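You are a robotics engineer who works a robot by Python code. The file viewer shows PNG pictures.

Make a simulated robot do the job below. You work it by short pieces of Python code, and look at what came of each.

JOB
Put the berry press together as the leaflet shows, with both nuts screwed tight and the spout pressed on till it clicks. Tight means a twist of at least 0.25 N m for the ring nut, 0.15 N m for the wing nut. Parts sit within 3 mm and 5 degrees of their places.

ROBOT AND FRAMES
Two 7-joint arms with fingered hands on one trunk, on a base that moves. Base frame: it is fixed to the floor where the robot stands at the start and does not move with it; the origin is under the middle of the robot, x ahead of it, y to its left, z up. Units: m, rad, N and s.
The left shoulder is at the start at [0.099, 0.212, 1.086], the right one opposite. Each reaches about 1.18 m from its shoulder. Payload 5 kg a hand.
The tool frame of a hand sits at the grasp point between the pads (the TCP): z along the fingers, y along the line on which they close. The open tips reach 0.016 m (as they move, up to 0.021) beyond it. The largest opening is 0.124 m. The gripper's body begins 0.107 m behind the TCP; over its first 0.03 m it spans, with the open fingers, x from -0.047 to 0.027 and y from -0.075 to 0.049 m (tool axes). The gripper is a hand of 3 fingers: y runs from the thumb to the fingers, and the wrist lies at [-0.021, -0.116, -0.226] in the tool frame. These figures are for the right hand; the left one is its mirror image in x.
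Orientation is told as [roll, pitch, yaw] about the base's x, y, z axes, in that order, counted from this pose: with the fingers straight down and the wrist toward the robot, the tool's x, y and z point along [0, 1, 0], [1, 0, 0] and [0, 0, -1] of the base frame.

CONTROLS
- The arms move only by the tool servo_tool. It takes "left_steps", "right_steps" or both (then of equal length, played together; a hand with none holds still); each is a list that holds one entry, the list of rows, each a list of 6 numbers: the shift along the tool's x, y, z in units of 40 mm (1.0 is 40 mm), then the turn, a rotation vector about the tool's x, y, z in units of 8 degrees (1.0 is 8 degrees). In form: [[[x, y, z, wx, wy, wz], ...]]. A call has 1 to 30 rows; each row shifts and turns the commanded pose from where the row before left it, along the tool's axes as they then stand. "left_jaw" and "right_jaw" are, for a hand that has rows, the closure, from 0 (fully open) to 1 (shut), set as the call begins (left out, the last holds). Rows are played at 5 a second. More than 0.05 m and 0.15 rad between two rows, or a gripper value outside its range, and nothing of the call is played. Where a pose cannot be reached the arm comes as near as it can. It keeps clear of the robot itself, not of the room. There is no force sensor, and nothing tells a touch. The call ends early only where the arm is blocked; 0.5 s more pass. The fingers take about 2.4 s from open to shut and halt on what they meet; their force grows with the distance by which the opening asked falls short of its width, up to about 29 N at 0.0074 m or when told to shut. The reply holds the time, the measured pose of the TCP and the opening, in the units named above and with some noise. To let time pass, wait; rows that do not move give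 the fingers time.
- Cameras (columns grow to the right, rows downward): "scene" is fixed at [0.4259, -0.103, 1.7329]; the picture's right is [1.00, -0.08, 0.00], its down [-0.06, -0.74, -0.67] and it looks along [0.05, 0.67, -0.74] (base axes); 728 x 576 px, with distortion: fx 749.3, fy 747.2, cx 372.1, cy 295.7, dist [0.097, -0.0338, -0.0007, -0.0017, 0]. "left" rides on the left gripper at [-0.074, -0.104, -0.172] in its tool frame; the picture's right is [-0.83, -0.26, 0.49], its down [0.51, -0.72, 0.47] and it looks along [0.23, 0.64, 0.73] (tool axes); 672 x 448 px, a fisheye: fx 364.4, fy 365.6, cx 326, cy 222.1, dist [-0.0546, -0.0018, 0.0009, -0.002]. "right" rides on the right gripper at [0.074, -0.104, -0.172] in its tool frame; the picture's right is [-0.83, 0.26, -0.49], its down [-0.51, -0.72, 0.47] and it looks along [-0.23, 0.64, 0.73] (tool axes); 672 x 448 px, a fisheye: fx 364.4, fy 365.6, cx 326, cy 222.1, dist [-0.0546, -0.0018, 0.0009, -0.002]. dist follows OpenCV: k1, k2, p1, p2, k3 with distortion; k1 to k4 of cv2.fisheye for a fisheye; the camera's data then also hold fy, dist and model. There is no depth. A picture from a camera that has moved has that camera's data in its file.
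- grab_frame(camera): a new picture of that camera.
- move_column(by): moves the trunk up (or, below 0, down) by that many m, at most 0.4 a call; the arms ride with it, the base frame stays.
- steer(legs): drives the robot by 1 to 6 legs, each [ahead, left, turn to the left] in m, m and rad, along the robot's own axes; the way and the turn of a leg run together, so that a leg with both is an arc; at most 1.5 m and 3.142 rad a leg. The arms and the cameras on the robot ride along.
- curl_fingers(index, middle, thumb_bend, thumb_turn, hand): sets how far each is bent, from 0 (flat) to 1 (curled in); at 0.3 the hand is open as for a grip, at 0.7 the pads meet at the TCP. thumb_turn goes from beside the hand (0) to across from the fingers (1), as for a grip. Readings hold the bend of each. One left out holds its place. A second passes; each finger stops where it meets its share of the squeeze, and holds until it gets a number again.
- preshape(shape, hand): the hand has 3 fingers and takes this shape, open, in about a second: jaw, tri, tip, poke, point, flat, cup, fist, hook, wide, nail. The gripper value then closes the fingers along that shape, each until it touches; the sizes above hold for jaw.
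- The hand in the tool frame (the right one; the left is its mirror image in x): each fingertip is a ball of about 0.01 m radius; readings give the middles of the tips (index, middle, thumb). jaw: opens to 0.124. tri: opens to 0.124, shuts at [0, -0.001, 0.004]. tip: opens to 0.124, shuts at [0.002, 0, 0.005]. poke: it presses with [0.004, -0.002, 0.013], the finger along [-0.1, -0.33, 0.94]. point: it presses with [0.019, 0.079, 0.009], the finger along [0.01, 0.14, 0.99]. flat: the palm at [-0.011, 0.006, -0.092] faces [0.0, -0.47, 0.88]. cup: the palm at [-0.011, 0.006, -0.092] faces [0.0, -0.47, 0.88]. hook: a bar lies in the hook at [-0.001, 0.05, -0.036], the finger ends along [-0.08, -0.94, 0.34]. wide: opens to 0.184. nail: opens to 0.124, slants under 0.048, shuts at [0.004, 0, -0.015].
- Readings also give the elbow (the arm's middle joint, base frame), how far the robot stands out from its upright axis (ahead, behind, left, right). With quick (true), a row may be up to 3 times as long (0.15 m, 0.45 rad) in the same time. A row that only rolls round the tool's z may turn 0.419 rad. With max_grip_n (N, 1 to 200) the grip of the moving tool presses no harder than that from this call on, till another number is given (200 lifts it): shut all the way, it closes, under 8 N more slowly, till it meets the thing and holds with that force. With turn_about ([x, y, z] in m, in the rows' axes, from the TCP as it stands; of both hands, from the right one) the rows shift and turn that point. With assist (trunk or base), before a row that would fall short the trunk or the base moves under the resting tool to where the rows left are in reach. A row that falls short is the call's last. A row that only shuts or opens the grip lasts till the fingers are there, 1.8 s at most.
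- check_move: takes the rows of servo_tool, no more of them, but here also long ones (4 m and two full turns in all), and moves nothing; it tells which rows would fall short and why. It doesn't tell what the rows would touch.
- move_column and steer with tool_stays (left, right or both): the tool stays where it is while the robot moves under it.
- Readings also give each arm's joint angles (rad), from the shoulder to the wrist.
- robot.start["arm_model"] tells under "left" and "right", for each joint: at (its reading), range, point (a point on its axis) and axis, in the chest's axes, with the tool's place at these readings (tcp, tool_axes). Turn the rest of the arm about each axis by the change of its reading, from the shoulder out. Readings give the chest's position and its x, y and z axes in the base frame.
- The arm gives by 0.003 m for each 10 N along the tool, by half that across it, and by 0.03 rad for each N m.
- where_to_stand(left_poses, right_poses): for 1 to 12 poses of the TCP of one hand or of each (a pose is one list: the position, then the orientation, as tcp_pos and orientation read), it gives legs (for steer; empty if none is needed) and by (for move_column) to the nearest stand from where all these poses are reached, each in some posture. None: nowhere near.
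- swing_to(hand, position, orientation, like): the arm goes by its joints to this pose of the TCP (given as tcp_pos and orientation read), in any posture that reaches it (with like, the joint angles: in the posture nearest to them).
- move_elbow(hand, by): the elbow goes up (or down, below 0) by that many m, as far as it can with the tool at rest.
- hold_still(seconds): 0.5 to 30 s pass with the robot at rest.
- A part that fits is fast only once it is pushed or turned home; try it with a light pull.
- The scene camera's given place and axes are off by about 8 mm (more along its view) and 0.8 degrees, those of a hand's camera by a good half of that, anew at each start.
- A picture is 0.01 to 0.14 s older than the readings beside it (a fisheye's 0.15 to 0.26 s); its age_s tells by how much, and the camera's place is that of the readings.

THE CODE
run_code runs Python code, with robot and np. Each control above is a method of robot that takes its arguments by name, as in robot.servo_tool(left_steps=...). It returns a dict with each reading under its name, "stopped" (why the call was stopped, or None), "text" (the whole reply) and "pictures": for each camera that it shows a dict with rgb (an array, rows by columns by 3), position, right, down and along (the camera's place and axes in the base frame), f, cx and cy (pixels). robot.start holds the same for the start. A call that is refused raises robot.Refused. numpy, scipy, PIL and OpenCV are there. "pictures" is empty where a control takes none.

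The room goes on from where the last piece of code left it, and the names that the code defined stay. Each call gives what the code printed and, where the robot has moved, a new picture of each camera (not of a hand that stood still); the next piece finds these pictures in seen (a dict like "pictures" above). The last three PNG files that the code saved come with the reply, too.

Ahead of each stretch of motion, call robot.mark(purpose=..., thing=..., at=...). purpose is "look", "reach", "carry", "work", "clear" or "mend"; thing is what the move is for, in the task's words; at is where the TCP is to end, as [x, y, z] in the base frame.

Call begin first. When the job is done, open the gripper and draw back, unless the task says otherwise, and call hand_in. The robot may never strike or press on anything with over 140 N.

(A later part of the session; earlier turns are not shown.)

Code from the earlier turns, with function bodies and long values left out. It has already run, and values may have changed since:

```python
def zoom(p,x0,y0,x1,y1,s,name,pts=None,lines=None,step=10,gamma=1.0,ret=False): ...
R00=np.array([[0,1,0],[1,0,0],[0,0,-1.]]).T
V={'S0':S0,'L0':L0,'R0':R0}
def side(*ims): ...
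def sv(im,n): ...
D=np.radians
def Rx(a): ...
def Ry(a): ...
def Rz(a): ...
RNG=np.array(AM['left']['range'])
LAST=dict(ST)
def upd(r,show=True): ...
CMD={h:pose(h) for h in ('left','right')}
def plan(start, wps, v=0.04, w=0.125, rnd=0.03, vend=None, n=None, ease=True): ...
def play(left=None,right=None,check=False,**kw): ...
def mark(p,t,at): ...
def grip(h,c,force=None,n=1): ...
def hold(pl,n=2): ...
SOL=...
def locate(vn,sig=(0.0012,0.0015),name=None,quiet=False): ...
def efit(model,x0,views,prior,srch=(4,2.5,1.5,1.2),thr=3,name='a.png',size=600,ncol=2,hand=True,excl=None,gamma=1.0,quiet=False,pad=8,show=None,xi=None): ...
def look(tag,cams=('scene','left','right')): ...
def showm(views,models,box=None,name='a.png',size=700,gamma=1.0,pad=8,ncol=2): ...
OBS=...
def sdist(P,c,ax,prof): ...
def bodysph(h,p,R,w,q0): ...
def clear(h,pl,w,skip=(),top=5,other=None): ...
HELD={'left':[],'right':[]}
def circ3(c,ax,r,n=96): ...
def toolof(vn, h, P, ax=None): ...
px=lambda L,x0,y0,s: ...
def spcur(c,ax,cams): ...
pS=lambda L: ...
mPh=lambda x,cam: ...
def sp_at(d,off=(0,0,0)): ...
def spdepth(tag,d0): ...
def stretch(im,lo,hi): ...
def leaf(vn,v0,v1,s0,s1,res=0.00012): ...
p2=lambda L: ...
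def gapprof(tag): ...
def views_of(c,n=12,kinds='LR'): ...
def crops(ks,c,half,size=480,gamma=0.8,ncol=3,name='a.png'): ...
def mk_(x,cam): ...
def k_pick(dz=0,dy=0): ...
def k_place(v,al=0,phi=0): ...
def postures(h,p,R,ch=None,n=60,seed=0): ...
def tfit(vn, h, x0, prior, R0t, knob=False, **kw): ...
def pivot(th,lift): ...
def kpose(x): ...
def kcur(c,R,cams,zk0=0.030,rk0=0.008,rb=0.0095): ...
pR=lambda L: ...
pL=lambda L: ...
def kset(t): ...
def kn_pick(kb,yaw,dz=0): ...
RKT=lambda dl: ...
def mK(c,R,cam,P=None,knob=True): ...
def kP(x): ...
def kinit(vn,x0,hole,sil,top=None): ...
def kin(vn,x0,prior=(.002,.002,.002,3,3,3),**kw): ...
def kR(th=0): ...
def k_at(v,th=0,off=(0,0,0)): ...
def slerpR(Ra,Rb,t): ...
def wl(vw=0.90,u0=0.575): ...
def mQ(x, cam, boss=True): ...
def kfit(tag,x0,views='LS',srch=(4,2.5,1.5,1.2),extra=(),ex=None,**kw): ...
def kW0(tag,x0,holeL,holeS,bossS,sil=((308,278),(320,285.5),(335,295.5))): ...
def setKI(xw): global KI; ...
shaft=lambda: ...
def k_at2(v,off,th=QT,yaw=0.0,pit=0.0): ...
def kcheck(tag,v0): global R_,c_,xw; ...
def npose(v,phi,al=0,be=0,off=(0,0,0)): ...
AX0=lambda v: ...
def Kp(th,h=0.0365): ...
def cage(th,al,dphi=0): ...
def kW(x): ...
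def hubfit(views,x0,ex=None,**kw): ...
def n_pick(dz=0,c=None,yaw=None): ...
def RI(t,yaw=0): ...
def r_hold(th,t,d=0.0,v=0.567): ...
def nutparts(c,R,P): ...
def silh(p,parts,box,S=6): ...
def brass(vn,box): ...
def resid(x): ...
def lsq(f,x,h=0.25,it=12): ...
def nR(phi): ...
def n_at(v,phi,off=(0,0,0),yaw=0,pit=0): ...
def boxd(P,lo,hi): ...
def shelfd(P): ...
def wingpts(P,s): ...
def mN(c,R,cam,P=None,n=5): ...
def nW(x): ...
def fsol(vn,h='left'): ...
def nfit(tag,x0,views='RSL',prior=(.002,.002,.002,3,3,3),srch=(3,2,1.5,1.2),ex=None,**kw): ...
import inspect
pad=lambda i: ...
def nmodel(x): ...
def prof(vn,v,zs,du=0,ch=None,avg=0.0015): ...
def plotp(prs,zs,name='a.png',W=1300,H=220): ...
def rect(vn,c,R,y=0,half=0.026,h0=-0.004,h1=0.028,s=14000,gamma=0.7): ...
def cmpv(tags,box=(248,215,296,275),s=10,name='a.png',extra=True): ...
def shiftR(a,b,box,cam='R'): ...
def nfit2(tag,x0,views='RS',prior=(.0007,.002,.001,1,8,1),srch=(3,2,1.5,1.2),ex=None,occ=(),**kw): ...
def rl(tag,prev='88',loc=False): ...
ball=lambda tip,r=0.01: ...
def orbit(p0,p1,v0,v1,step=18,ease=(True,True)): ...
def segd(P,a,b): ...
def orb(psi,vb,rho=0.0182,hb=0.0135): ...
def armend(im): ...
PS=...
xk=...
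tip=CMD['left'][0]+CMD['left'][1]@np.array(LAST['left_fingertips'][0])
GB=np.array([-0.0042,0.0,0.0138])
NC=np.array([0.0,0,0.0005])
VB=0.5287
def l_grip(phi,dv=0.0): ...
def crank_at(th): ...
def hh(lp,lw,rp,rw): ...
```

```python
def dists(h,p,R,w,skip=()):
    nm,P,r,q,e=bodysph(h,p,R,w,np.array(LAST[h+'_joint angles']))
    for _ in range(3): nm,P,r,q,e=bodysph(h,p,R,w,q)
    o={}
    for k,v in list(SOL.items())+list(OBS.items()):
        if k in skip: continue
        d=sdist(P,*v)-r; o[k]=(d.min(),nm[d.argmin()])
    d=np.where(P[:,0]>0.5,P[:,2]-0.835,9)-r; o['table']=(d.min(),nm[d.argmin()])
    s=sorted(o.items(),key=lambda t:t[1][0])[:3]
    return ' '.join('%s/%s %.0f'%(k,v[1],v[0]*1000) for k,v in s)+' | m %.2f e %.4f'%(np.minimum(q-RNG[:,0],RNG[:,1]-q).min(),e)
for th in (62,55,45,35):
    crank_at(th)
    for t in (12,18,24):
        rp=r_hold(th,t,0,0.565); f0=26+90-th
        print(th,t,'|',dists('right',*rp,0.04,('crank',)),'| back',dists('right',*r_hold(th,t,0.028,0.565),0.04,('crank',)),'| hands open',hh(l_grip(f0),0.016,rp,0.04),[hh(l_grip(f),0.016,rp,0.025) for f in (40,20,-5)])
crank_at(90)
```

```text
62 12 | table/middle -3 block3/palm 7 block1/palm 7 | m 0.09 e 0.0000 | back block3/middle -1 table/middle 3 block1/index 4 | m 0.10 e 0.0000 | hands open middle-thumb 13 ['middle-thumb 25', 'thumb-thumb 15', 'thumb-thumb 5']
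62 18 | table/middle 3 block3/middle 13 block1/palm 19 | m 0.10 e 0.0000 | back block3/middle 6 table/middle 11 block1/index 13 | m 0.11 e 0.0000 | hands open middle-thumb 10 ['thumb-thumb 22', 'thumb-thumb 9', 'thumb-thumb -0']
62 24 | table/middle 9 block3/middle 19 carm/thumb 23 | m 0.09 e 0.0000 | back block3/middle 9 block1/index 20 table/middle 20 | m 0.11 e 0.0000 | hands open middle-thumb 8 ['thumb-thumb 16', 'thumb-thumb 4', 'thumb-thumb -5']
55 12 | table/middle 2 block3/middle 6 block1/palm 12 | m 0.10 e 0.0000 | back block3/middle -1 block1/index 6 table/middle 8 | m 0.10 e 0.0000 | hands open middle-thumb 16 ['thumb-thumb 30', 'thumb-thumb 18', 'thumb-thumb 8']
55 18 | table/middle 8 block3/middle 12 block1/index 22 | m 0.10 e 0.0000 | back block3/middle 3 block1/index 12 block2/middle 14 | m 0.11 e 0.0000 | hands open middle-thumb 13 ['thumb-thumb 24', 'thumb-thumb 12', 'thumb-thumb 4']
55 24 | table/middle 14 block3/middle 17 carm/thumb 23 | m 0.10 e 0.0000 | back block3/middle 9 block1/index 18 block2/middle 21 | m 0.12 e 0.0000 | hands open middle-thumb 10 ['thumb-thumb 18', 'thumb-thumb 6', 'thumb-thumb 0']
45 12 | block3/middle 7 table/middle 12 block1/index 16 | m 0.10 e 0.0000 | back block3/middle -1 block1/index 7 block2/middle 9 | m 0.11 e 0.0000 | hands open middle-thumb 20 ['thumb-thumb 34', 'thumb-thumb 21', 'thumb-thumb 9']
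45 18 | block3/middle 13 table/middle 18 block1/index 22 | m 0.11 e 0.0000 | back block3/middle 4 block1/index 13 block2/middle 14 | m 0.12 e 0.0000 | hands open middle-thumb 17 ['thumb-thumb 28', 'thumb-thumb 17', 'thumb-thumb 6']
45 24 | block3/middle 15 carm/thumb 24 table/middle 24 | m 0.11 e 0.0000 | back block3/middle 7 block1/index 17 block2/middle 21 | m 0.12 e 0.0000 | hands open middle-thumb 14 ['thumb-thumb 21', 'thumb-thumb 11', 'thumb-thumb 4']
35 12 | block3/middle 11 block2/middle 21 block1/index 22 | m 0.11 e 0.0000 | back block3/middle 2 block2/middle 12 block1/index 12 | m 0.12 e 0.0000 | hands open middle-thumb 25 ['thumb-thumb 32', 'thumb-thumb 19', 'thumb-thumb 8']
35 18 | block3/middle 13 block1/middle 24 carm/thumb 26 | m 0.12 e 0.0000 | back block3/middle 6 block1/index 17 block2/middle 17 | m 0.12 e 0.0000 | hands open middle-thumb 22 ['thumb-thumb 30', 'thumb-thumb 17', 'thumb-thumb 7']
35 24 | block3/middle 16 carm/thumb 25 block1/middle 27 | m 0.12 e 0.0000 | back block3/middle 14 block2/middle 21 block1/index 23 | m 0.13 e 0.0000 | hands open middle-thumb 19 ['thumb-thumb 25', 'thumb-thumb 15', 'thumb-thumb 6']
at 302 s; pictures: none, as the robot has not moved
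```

```python
ob=orbit(PS,PS+60,0.5296,0.5296,step=10,ease=(True,False))
tg=l_grip(32,0.036)
out=plan(ob[-1],[orb(PS+72,0.5296+0.006,0.021),orb(PS+80,0.5296+0.02,0.018),tg],v=0.009,w=0.09,rnd=0.008)
clear('left',out,0.004,skip=('stud','hub','carm'))
mark('clear','wing nut',tg[0])
play(left=ob+out)
r=upd(robot.preshape(shape='jaw',hand='left')); print(LAST['left_fingertips'],LAST['left_gripper_width'])
rl('100',loc=True)
sv(side(zoom(V['R100'],140,130,360,320,4,0,ret=True,gamma=0.8),zoom(V['S100'],340,125,435,220,8,0,ret=True,gamma=0.8)),'c.png')
xk=efit(lambda x,cam:(lambda cs:(cs[0],cs[1]+[SOL['hous'],SOL['neck'],SOL['col']]))(mK(*kW(x),cam)),np.r_[0.7960,0.5162,0.9705,0,-92,0],['R100','S100','L100'],[.001,.002,.001,3,10,3],hand=True,size=500,ncol=3,gamma=0.7,srch=(5,3,2,1.5,1.2))
xn=nfit2('100',np.r_[xk[0],0.5287,xk[2],0,26,0],'RSL',prior=(.001,.002,.001,2,12,2),name='b.png')
```

```text
clear(9 rows): ['hous 22mm index@0', 'crank 27mm middle@8', 'arm 28mm thumb@0', 'wall 44mm ball@8', 'neck 48mm index@0'] joint margin 0.59 j 5
left t= 305.9 p [0.7944 0.5787 0.9681] rpy [-90.01  31.8   -0.37] w 0.0002 q [ 1.02  0.99 -0.62  1.39  2.28 -0.87  0.69] elb [0.24 0.85 1.05]
   err mm [ 0.7  0.2 -0.3] deg [-0.01 -0.2   0.14]
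[[-0.0078, 0.0705, 0.0041], [0.0149, 0.066, 0.004], [0.0, -0.0688, 0.0027]] 0.1144
L100 pts 32 edges 234 shift(table) mm [-3.1 -3.2  0.5] rot mrad [ 6.5 -4.2 -2. ] med 0.45
efit [  0.7967   0.5172   0.9705   0.2684 -91.552    0.2618] 
  sd [0.0001 0.0001 0.0001 0.1484 0.263  0.4557] n {'R100': 193, 'S100': 112, 'L100': 97} med 0.28
efit [ 0.7964  0.5302  0.9705  0.0496 31.3318 -1.5232] 
  sd [0.0002 0.0002 0.0002 0.7844 0.6855 0.8363] n {'R100': 61, 'S100': 52, 'L100': 110} med 0.24
at 307 s; pictures: scene, left, c.png, a.png, b.png
```

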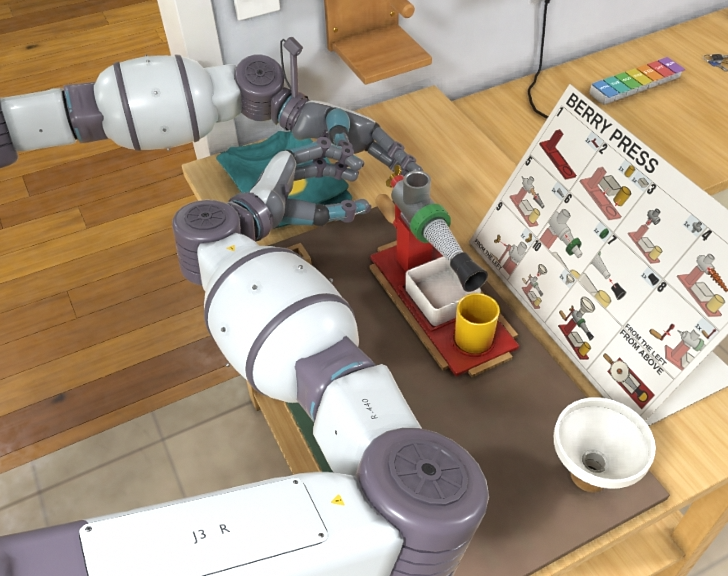

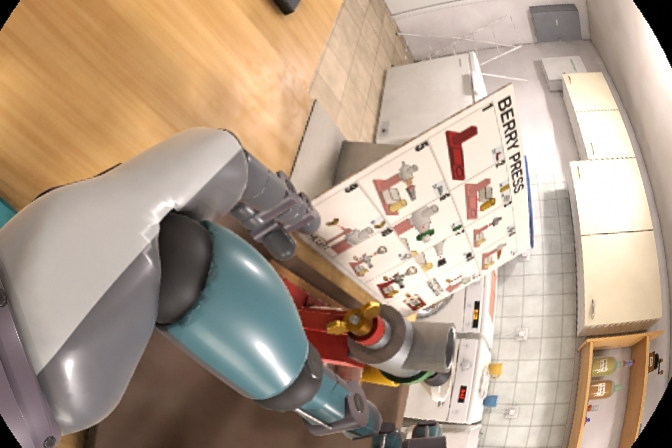

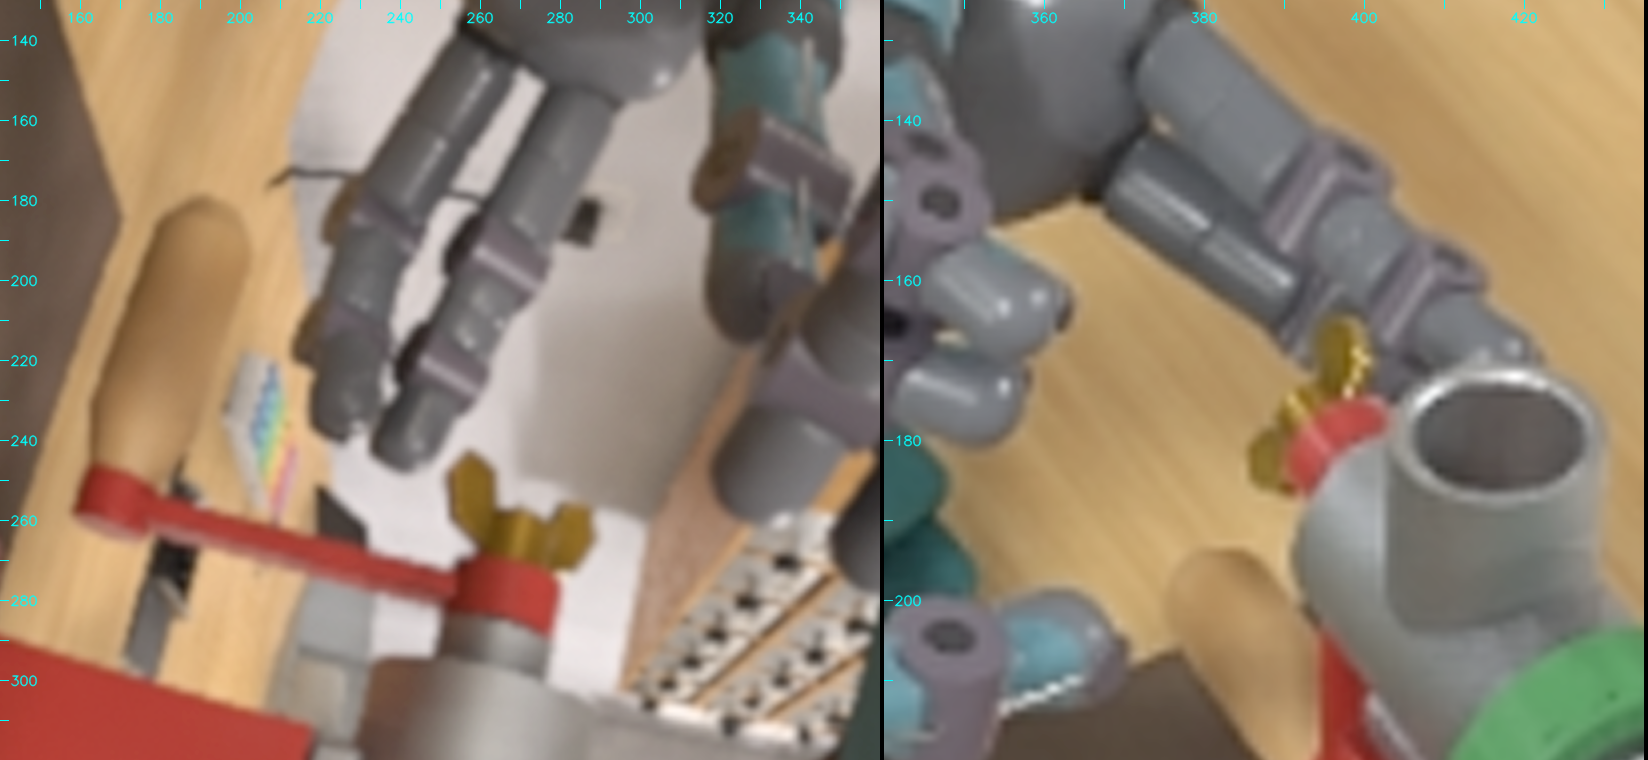

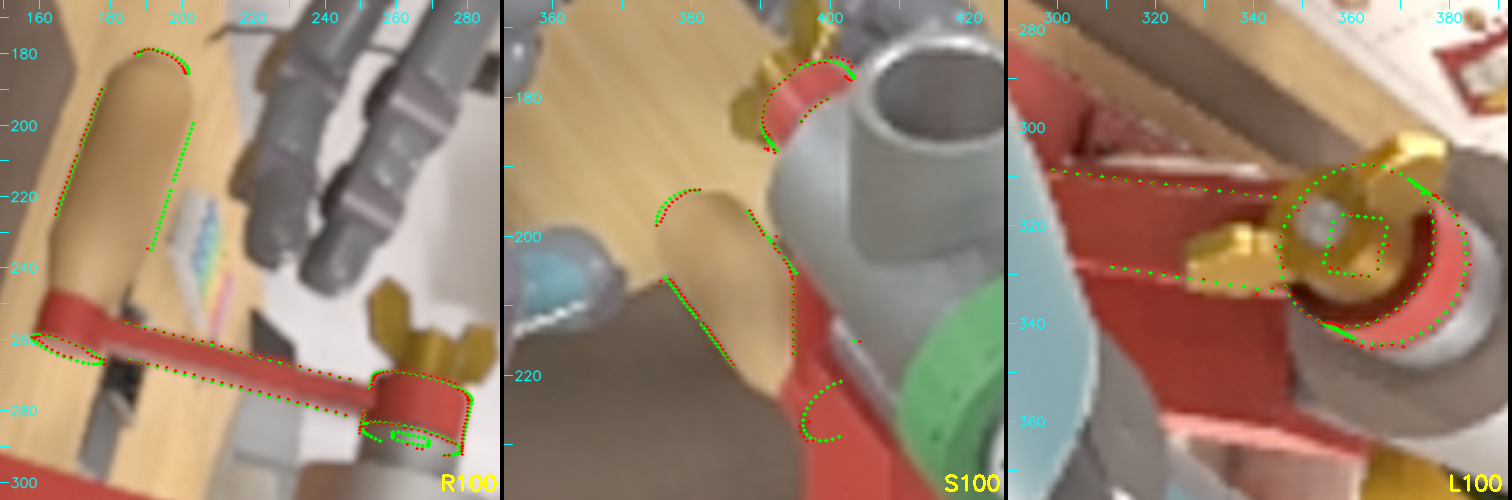

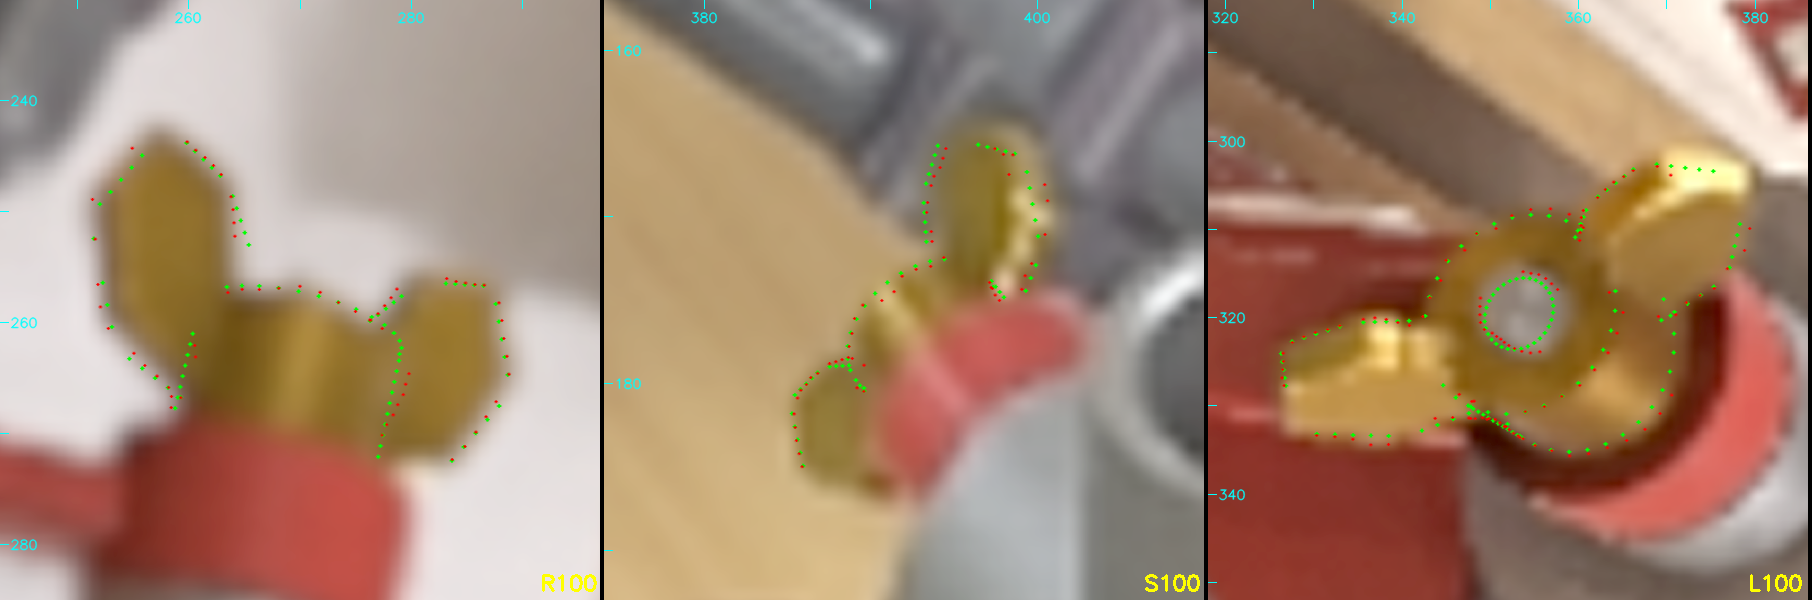

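```python
GB=np.array([-0.0042,0.0,0.0148]); NC=np.array([0.0004,0,-0.0002]); VB=0.5298
print([hh(l_grip(28,dv),w,CMD['right'],0.045) for dv,w in ((0.036,0.124),(0.028,0.10),(0.018,0.085),(0.008,0.065),(0,0.05))])
tg=l_grip(24)
pl=[CMD['left']]+plan(CMD['left'],[l_grip(26,0.012),tg],v=[0.006,0.004],rnd=0.005)
print(len(pl)); mark('reach','wing nut',tg[0])
play(left=hold(pl,1),left_jaw=0.74,max_grip_n=20)
print(LAST['left_fingertips'])
rl('101',loc=True)
sv(side(zoom(V['R101'],230,215,320,305,7,0,ret=True,gamma=0.7),zoom(V['S101'],368,155,413,200,14,0,ret=True,gamma=0.8),zoom(V['L101'],285,270,375,360,7,0,ret=True,gamma=0.7)),'a.png')
```

```text
['thumb-index 16', 'thumb-index 17', 'thumb-index 14', 'thumb-index 18', 'thumb-index 22']
10
left t= 310.9 p [0.7936 0.5444 0.9664] rpy [-90.07  24.12  -0.6 ] w 0.0323 q [ 0.97  0.94 -0.58  1.44  2.28 -0.79  0.56] elb [0.25 0.84 1.02]
   err mm [-0.7 -0.2 -1.1] deg [-0.06  0.12 -0.07]
[[-0.0086, 0.0265, 0.0049], [0.0159, 0.0251, 0.0046], [-0.0004, -0.0272, 0.0039]]
L101 pts 29 edges 199 shift(table) mm [-2.7 -2.3 -0.5] rot mrad [ 6.6 -5.  -3.2] med 0.54
at 311 s; pictures: scene, left, a.png
```

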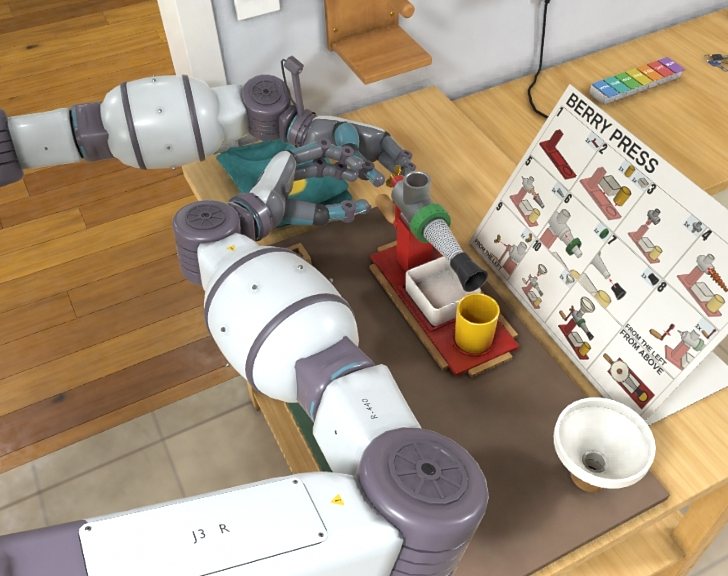

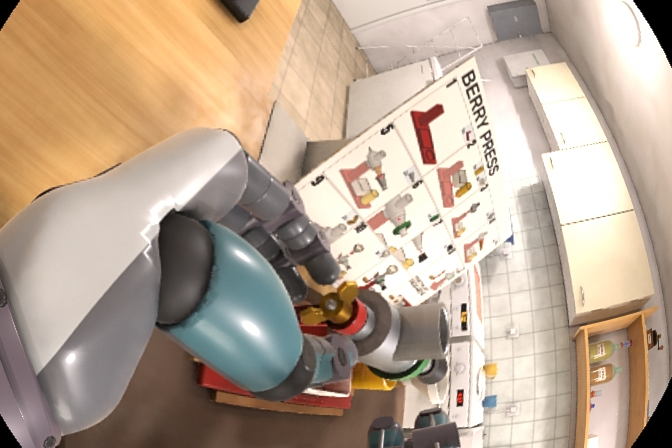

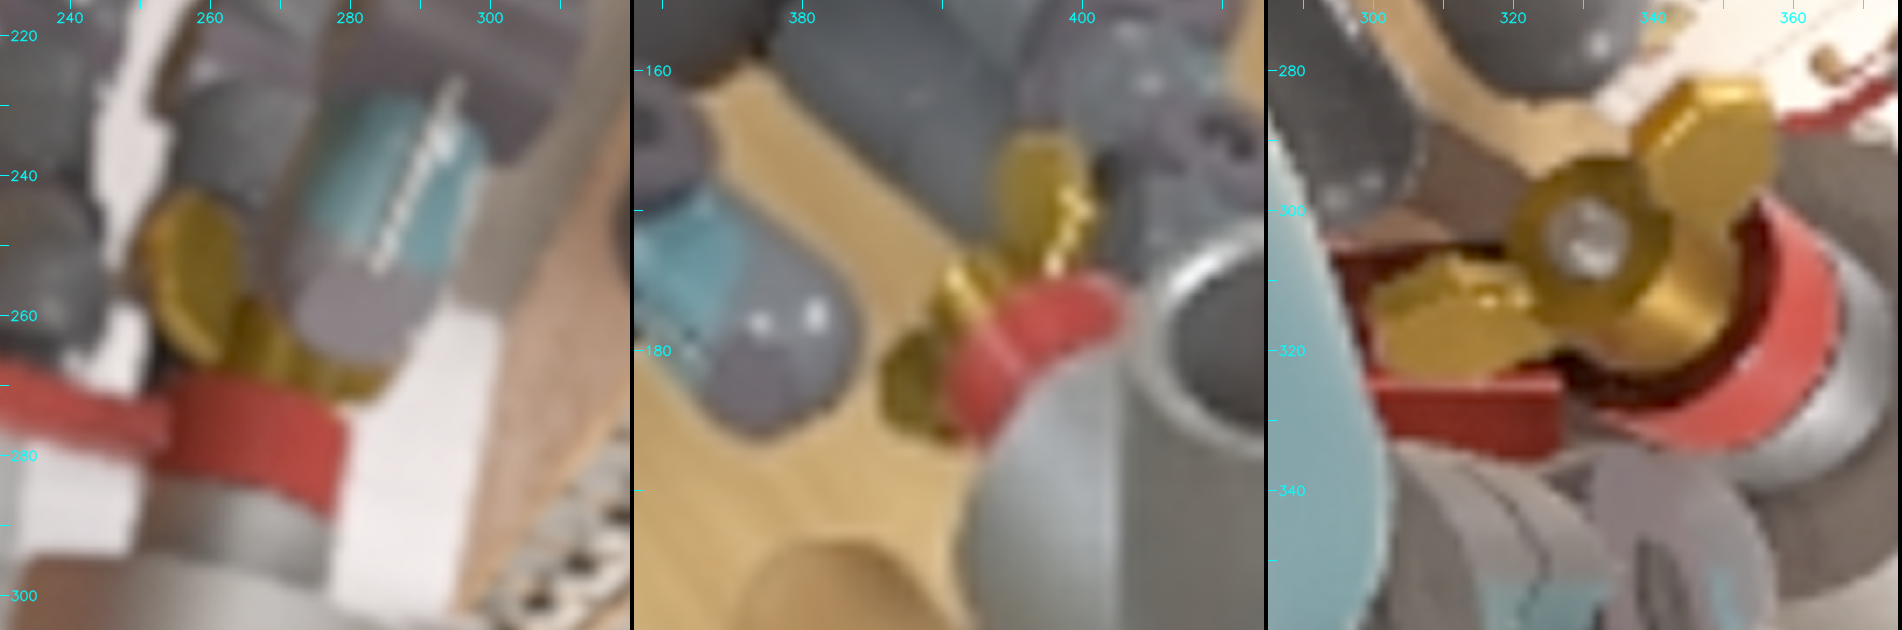

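```python
xl=efit(lambda x,cam:(lambda cs:(cs[0],cs[1]))(mN(*nW(x),cam)),xn,['L101'],(.002,.0003,.002,1,5,1),hand=False,size=500,gamma=0.7)
c_,R_=nW(xl); print('nut in tool',toolof('L101','left',c_,R_[:,0]))
tp=[CMD['left'][0]+CMD['left'][1]@np.array(t) for t in LAST['left_fingertips']]
showm(['R101','S101','L101'],[ball(t,0.009) for t in tp]+[lambda cam:mN(*nW(xn),cam)],name='b.png',size=600,gamma=0.7,pad=8,ncol=3)
```

```text
efit [ 0.7961  0.5302  0.9711 -0.2182 33.5127 -2.4939] 
  sd [0.0002 0.0003 0.0003 0.8204 1.0107 0.7771] n {'L101': 114} med 0.34
nut in tool (array([-0.00698928,  0.0011965 ,  0.01259905]), array([ 0.98666828, -0.16115171, -0.02271186]))
at 311 s; pictures: a.png, b.png
```

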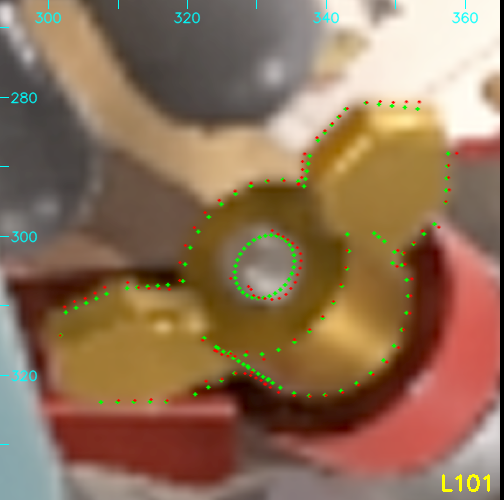

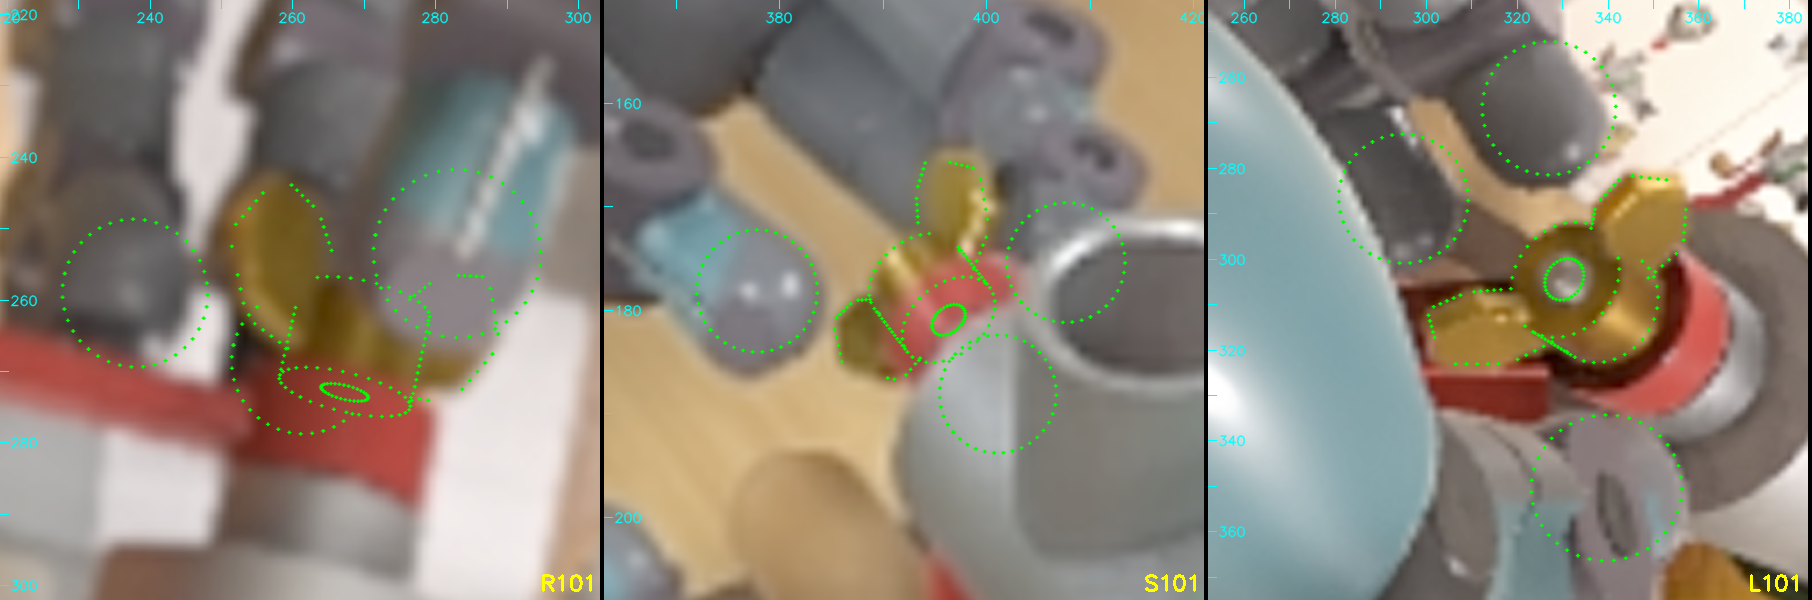

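```python
mark('work','wing nut',CMD['left'][0])
grip('left',1.0,18)
rl('102')
wp=[l_grip(f) for f in np.linspace(24,60,7)[1:]]
pl=plan(CMD['left'],wp,v=0.02,w=D(5),rnd=0)
crank_at(55); clear('left',pl[-1:],0.016,skip=('stud','hub','carm'))
mark('work','crank',pl[-1][0])
play(left=hold(pl,2)); print(LAST['left_fingertips'])
rl('103',loc=True)
sv(np.vstack([side(zoom(V['R'+t],150,165,330,305,4,0,ret=True,gamma=0.7),zoom(V['S'+t],345,150,415,220,8,0,ret=True,gamma=0.8),zoom(V['L'+t],295,275,365,345,8,0,ret=True,gamma=0.7)) for t in ('102','103')]),'b.png')
xk=efit(lambda x,cam:(lambda cs:(cs[0],cs[1]+[SOL['hous'],SOL['neck'],SOL['col']]))(mK(*kW(x),cam)),np.r_[0.7965,0.517,0.9705,0,-56,0],['R103','S103'],[.001,.002,.001,2,10,2],hand=True,size=500,ncol=3,gamma=0.7,srch=(5,3,2,1.5,1.2))
```

```text
left t= 312.4 p [0.7936 0.5444 0.9663] rpy [-90.07  24.12  -0.6 ] w 0.0098 q [ 0.97  0.94 -0.58  1.43  2.28 -0.79  0.56] elb [0.25 0.84 1.02]
   err mm [-0.7 -0.2 -1.2] deg [-0.06  0.12 -0.07]
   tips [[-0.0083, 0.018, 0.0047], [0.0163, 0.0091, 0.0049], [-0.0002, -0.0172, 0.0046]] bend [0.65, 0.7, 0.66, 1.0] fk err [ 0.2 -0.4 -0.6]
clear(1 rows): ['hous 17mm index@0', 'crank 29mm middle@0', 'arm 38mm thumb@0', 'col 42mm middle@0', 'neck 43mm thumb@0'] joint margin 0.7 j 5
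left t= 315.2 p [0.7925 0.5448 0.9675] rpy [-90.01  60.1   -0.43] w 0.0076 q [ 1.24  1.02 -0.86  1.4   2.15 -1.03  1.26] elb [0.28 0.85 1.09]
   err mm [ 0.1  0.1 -1.7] deg [-0.    0.1   0.08]
[[-0.0078, 0.0159, 0.0033], [0.0165, 0.0071, 0.0037], [0.0017, -0.0128, 0.0026]]
L103 pts 28 edges 240 shift(table) mm [-2.4 -1.6  1.9] rot mrad [ 3.2 -1.9 -0.5] med 0.51
efit [  0.7971   0.5181   0.97     0.6768 -52.721   -0.5475] 
  sd [0.0003 0.0002 0.0002 0.3388 0.448  0.4342] n {'R103': 185, 'S103': 125} med 0.29
at 315 s; pictures: scene, left, b.png, a.png
```

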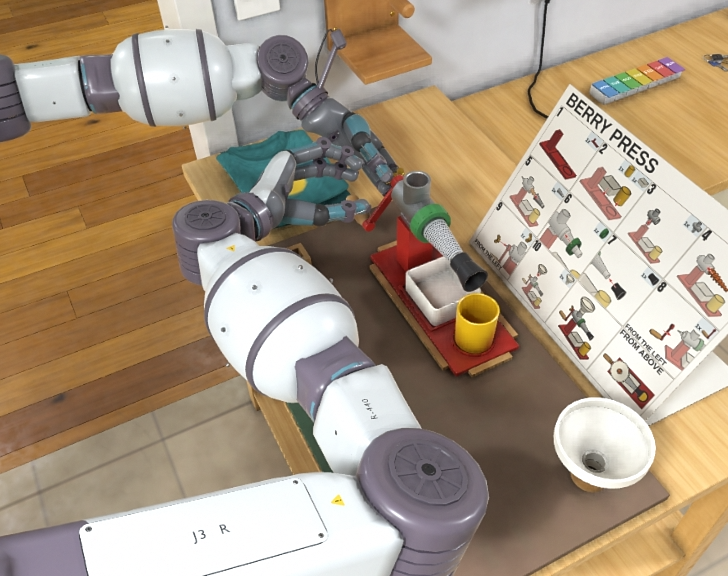

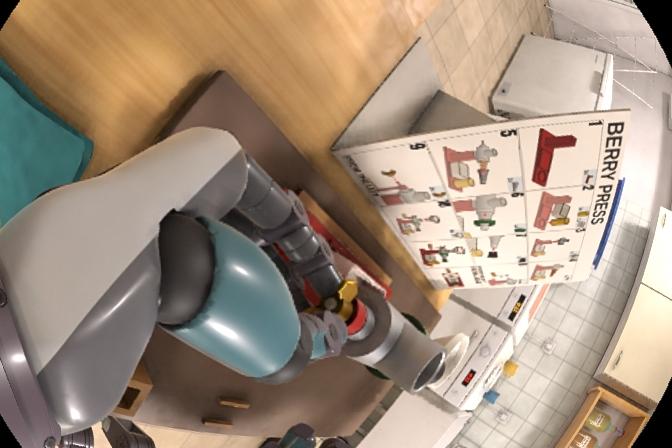

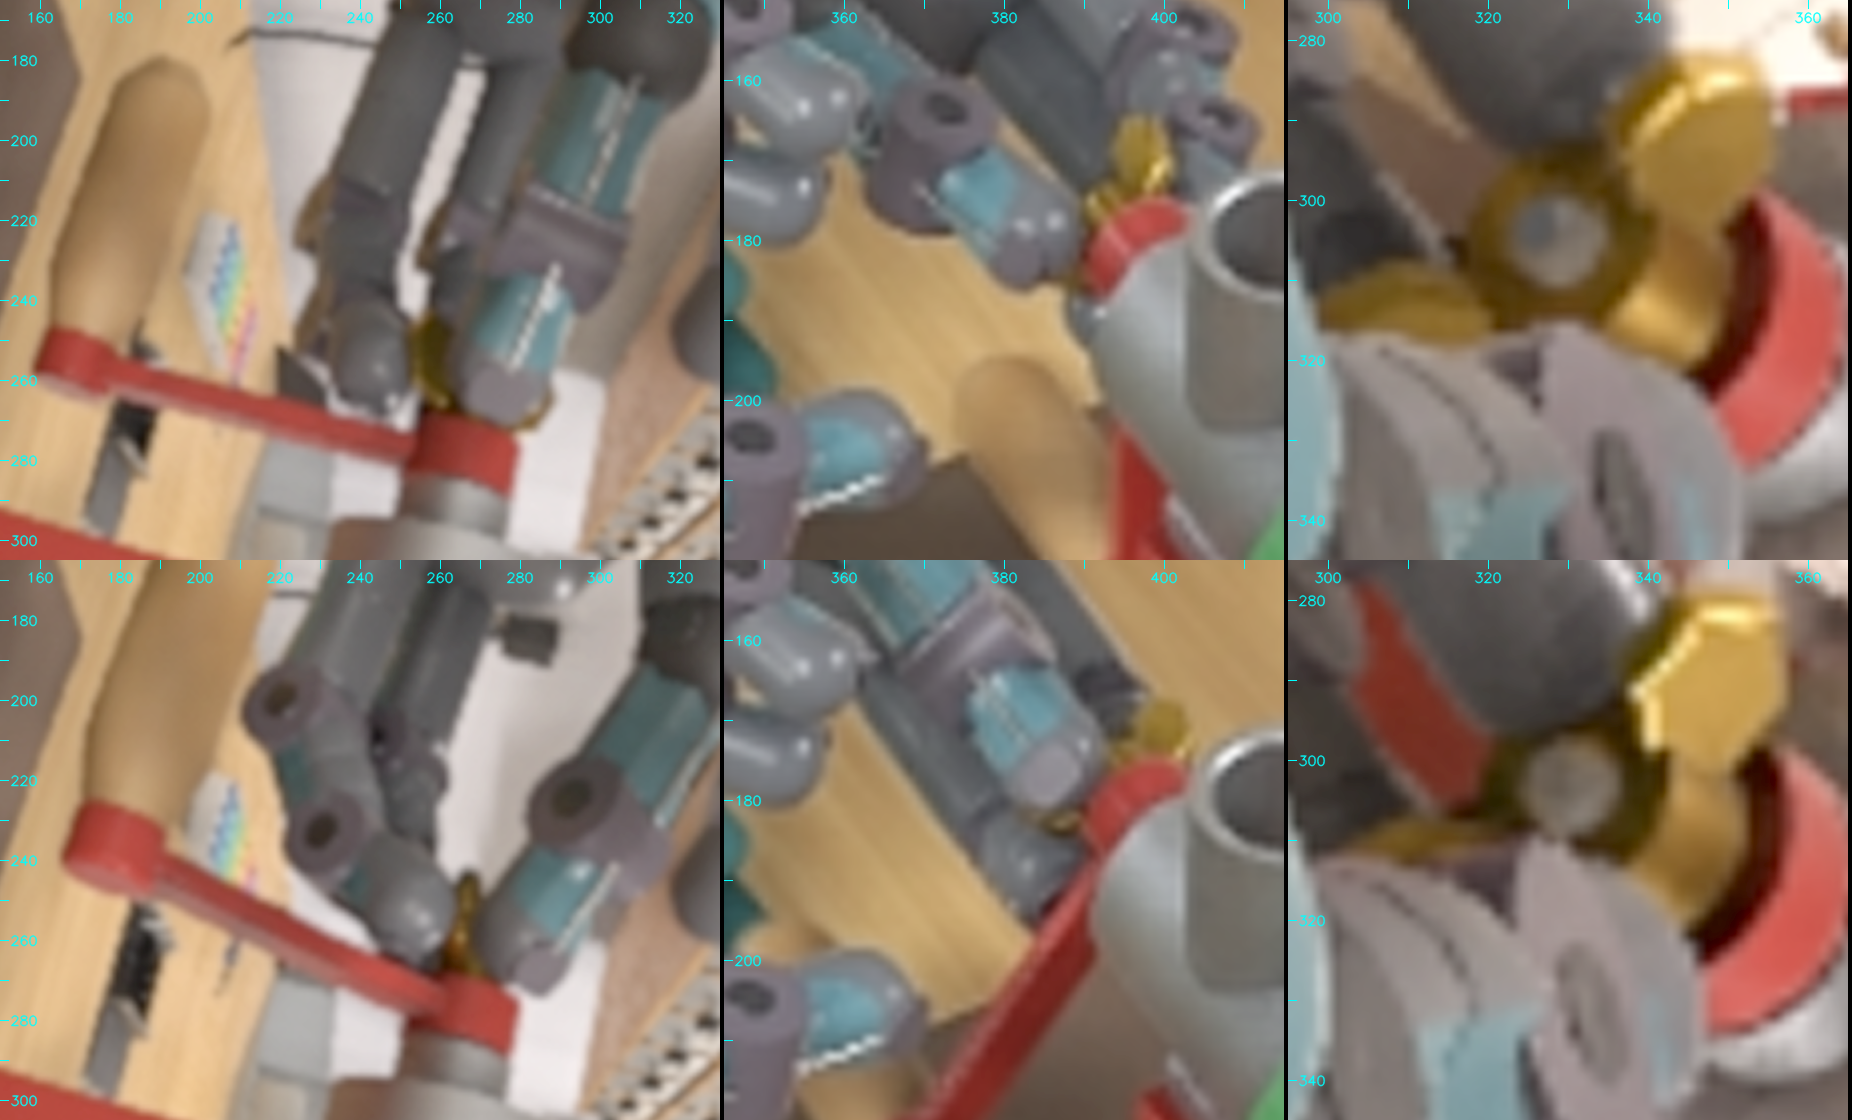

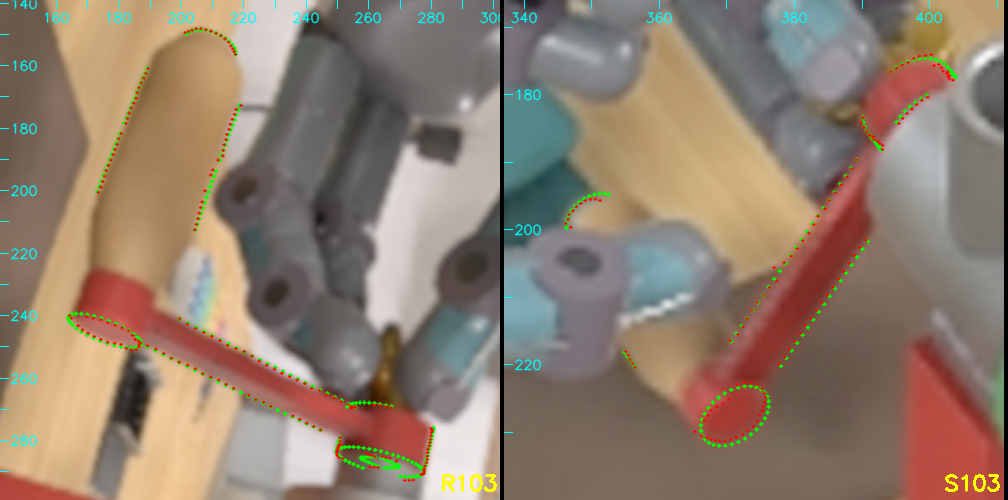

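```python
TH=52.7; crank_at(TH); KO=np.array([0.0022,0,0.0005])
def rh(t,d=0,up=0,th=None,v=0.566):
    p,R=r_hold(TH if th is None else th,t,d,v); return (p+KO-R[:,1]*up,R)
for w0 in ((30,0.04,0.045),(28,0.038,0.05),(34,0.036,0.04)):
  for w1 in ((28,0.028,0.012),(26,0.025,0.008),(30,0.03,0.008)):
    a=rh(*w0); mid=(0.5*(CMD['right'][0]+a[0])+[-0.012,0,0.008],slerpR(CMD['right'][1],a[1],0.6))
    pl=plan(CMD['right'],[mid,a,rh(*w1),rh(19,0.0,0.0)],v=[0.02,0.015,0.008,0.005],w=0.13,rnd=0.01)
    print(w0,w1,end=' '); clear('right',pl,0.045)
play(right=pl,check=True)
```

```text
(30, 0.04, 0.045) (28, 0.028, 0.012) clear(26 rows): ['crank 3mm index@20', 'arm 4mm thumb@14', 'table 13mm middle@25', 'block3 14mm middle@25', 'block1 23mm index@25'] joint margin 0.1 j 2
(30, 0.04, 0.045) (26, 0.025, 0.008) clear(26 rows): ['crank 3mm index@17', 'arm 3mm thumb@14', 'table 13mm middle@25', 'block3 14mm middle@25', 'block1 23mm index@25'] joint margin 0.1 j 2
(30, 0.04, 0.045) (30, 0.03, 0.008) clear(26 rows): ['crank 4mm index@21', 'arm 5mm thumb@14', 'table 13mm middle@25', 'block3 14mm middle@25', 'block1 23mm index@25'] joint margin 0.1 j 2
(28, 0.038, 0.05) (28, 0.028, 0.012) clear(26 rows): ['arm 2mm thumb@14', 'crank 3mm index@20', 'table 13mm middle@25', 'block3 14mm middle@25', 'block1 23mm index@25'] joint margin 0.11 j 2
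(28, 0.038, 0.05) (26, 0.025, 0.008) clear(26 rows): ['crank 2mm index@17', 'arm 2mm thumb@14', 'table 13mm middle@25', 'block3 14mm middle@25', 'block1 23mm index@25'] joint margin 0.11 j 2
(28, 0.038, 0.05) (30, 0.03, 0.008) clear(27 rows): ['arm 1mm thumb@14', 'crank 4mm index@22', 'table 13mm middle@26', 'block3 14mm middle@26', 'block1 23mm index@26'] joint margin 0.11 j 2
(34, 0.036, 0.04) (28, 0.028, 0.012) clear(26 rows): ['arm 1mm thumb@14', 'crank 3mm index@20', 'table 13mm middle@25', 'block3 14mm middle@25', 'block1 23mm index@25'] joint margin 0.09 j 2
(34, 0.036, 0.04) (26, 0.025, 0.008) clear(25 rows): ['crank 1mm middle@16', 'arm 3mm thumb@14', 'table 13mm middle@24', 'block3 14mm middle@24', 'carm 23mm index@16'] joint margin 0.09 j 2
(34, 0.036, 0.04) (30, 0.03, 0.008) clear(26 rows): ['arm 2mm thumb@14', 'crank 4mm index@21', 'table 13mm middle@25', 'block3 14mm middle@25', 'block1 23mm index@25'] joint margin 0.09 j 2
every row is in reach
right fingertips at the last pose, as now bent (base frame): [[0.464, 0.8, 0.872], [0.454, 0.822, 0.873], [0.48, 0.816, 0.936]]
at 315 s; pictures: scene
```

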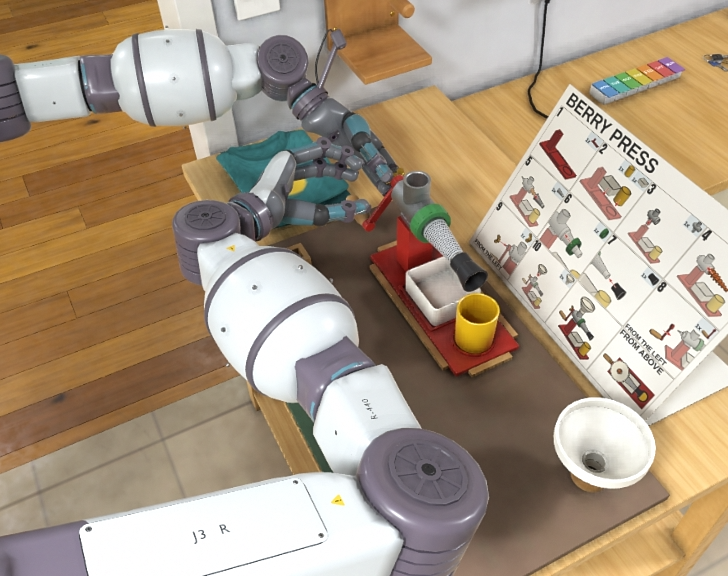

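```python
def rpath(w0,w1,w2):
    a=rh(*w0,v=0.558); mid=(0.5*(CMD['right'][0]+a[0])+[-0.012,-0.004,0.006],slerpR(CMD['right'][1],a[1],0.55))
    return plan(CMD['right'],[mid,a,rh(*w1,v=0.563),rh(*w2),rh(19,0.0,0.0)],v=[0.025,0.02,0.012,0.007,0.005],w=0.14,rnd=0.008)
for w0 in ((28,0.052,0.04),(26,0.056,0.045)):
  for w1 in ((28,0.038,0.012),(30,0.036,0.008)):
   for w2 in ((25,0.02,0.0),(26,0.02,0.002)):
    pl=rpath(w0,w1,w2); print(w0,w1,w2,end=' '); clear('right',pl,0.045,top=4)
```

```text
(28, 0.052, 0.04) (28, 0.038, 0.012) (25, 0.02, 0.0) clear(24 rows): ['crank 8mm middle@21', 'arm 11mm thumb@23', 'block3 12mm middle@19', 'table 13mm middle@23'] joint margin 0.11 j 2
(28, 0.052, 0.04) (28, 0.038, 0.012) (26, 0.02, 0.002) clear(24 rows): ['crank 7mm middle@20', 'arm 11mm thumb@23', 'table 13mm middle@23', 'block3 14mm middle@23'] joint margin 0.11 j 2
(28, 0.052, 0.04) (30, 0.036, 0.008) (25, 0.02, 0.0) clear(24 rows): ['crank 8mm middle@21', 'arm 11mm thumb@23', 'block3 12mm middle@19', 'table 13mm middle@23'] joint margin 0.11 j 2
(28, 0.052, 0.04) (30, 0.036, 0.008) (26, 0.02, 0.002) clear(24 rows): ['crank 7mm middle@20', 'arm 11mm thumb@23', 'table 13mm middle@23', 'block3 14mm middle@23'] joint margin 0.11 j 2
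(26, 0.056, 0.045) (28, 0.038, 0.012) (25, 0.02, 0.0) clear(25 rows): ['crank 8mm middle@22', 'arm 11mm thumb@24', 'block3 12mm middle@20', 'table 13mm middle@24'] joint margin 0.12 j 2
(26, 0.056, 0.045) (28, 0.038, 0.012) (26, 0.02, 0.002) clear(25 rows): ['crank 7mm middle@21', 'arm 11mm thumb@24', 'table 13mm middle@24', 'block3 14mm middle@24'] joint margin 0.12 j 2
(26, 0.056, 0.045) (30, 0.036, 0.008) (25, 0.02, 0.0) clear(25 rows): ['crank 8mm middle@22', 'arm 11mm thumb@24', 'block3 12mm middle@20', 'table 13mm middle@24'] joint margin 0.12 j 2
(26, 0.056, 0.045) (30, 0.036, 0.008) (26, 0.02, 0.002) clear(25 rows): ['crank 7mm middle@21', 'arm 11mm thumb@24', 'table 13mm middle@24', 'block3 14mm middle@24'] joint margin 0.12 j 2
at 315 s; pictures: none, as the robot has not moved
```

```python
pl=rpath((28,0.052,0.04),(28,0.038,0.012),(25,0.02,0.0))
r=play(right=pl,check=True)
if 'every row is in reach' in r['text']:
    mark('reach','crank',pl[-1][0])
    play(right=hold(pl,1))
    look('104')
    tp=[CMD['right'][0]+CMD['right'][1]@np.array(t) for t in LAST['right_fingertips']]
    showm(['R104','S104','L104'],[ball(t,0.009) for t in tp]+[lambda cam:mK(*kW(xk),cam)],name='b.png',size=640,gamma=0.7,pad=8,ncol=3)
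    print(LAST['left_fingertips'])
```

```text
every row is in reach
right fingertips at the last pose, as now bent (base frame): [[0.463, 0.8, 0.873], [0.454, 0.822, 0.873], [0.48, 0.816, 0.936]]
right t= 320.7 p [0.745  0.5645 0.9068] rpy [ -0.52  71.1  179.44] w 0.0446 q [ 1.74 -0.17 -1.64  1.33  0.72 -1.47 -1.56] elb [0.51 0.15 1.13]
   err mm [0.4 0.5 2.8] deg [ 0.17 -0.1  -0.08]
L104 pts 29 edges 235 shift(table) mm [-3.  -3.   0.5] rot mrad [ 6.2 -3.2 -2.1] med 0.45
R104 pts 2 edges 239 shift(table) mm [ 2.4 -3.4  0. ] rot mrad [ 1.2  9.4 -0.1] med 0.43
[[-0.0084, 0.0161, 0.0049], [0.0161, 0.0068, 0.0038], [0.0004, -0.012, 0.0023]]
at 321 s; pictures: scene, right, b.png
```

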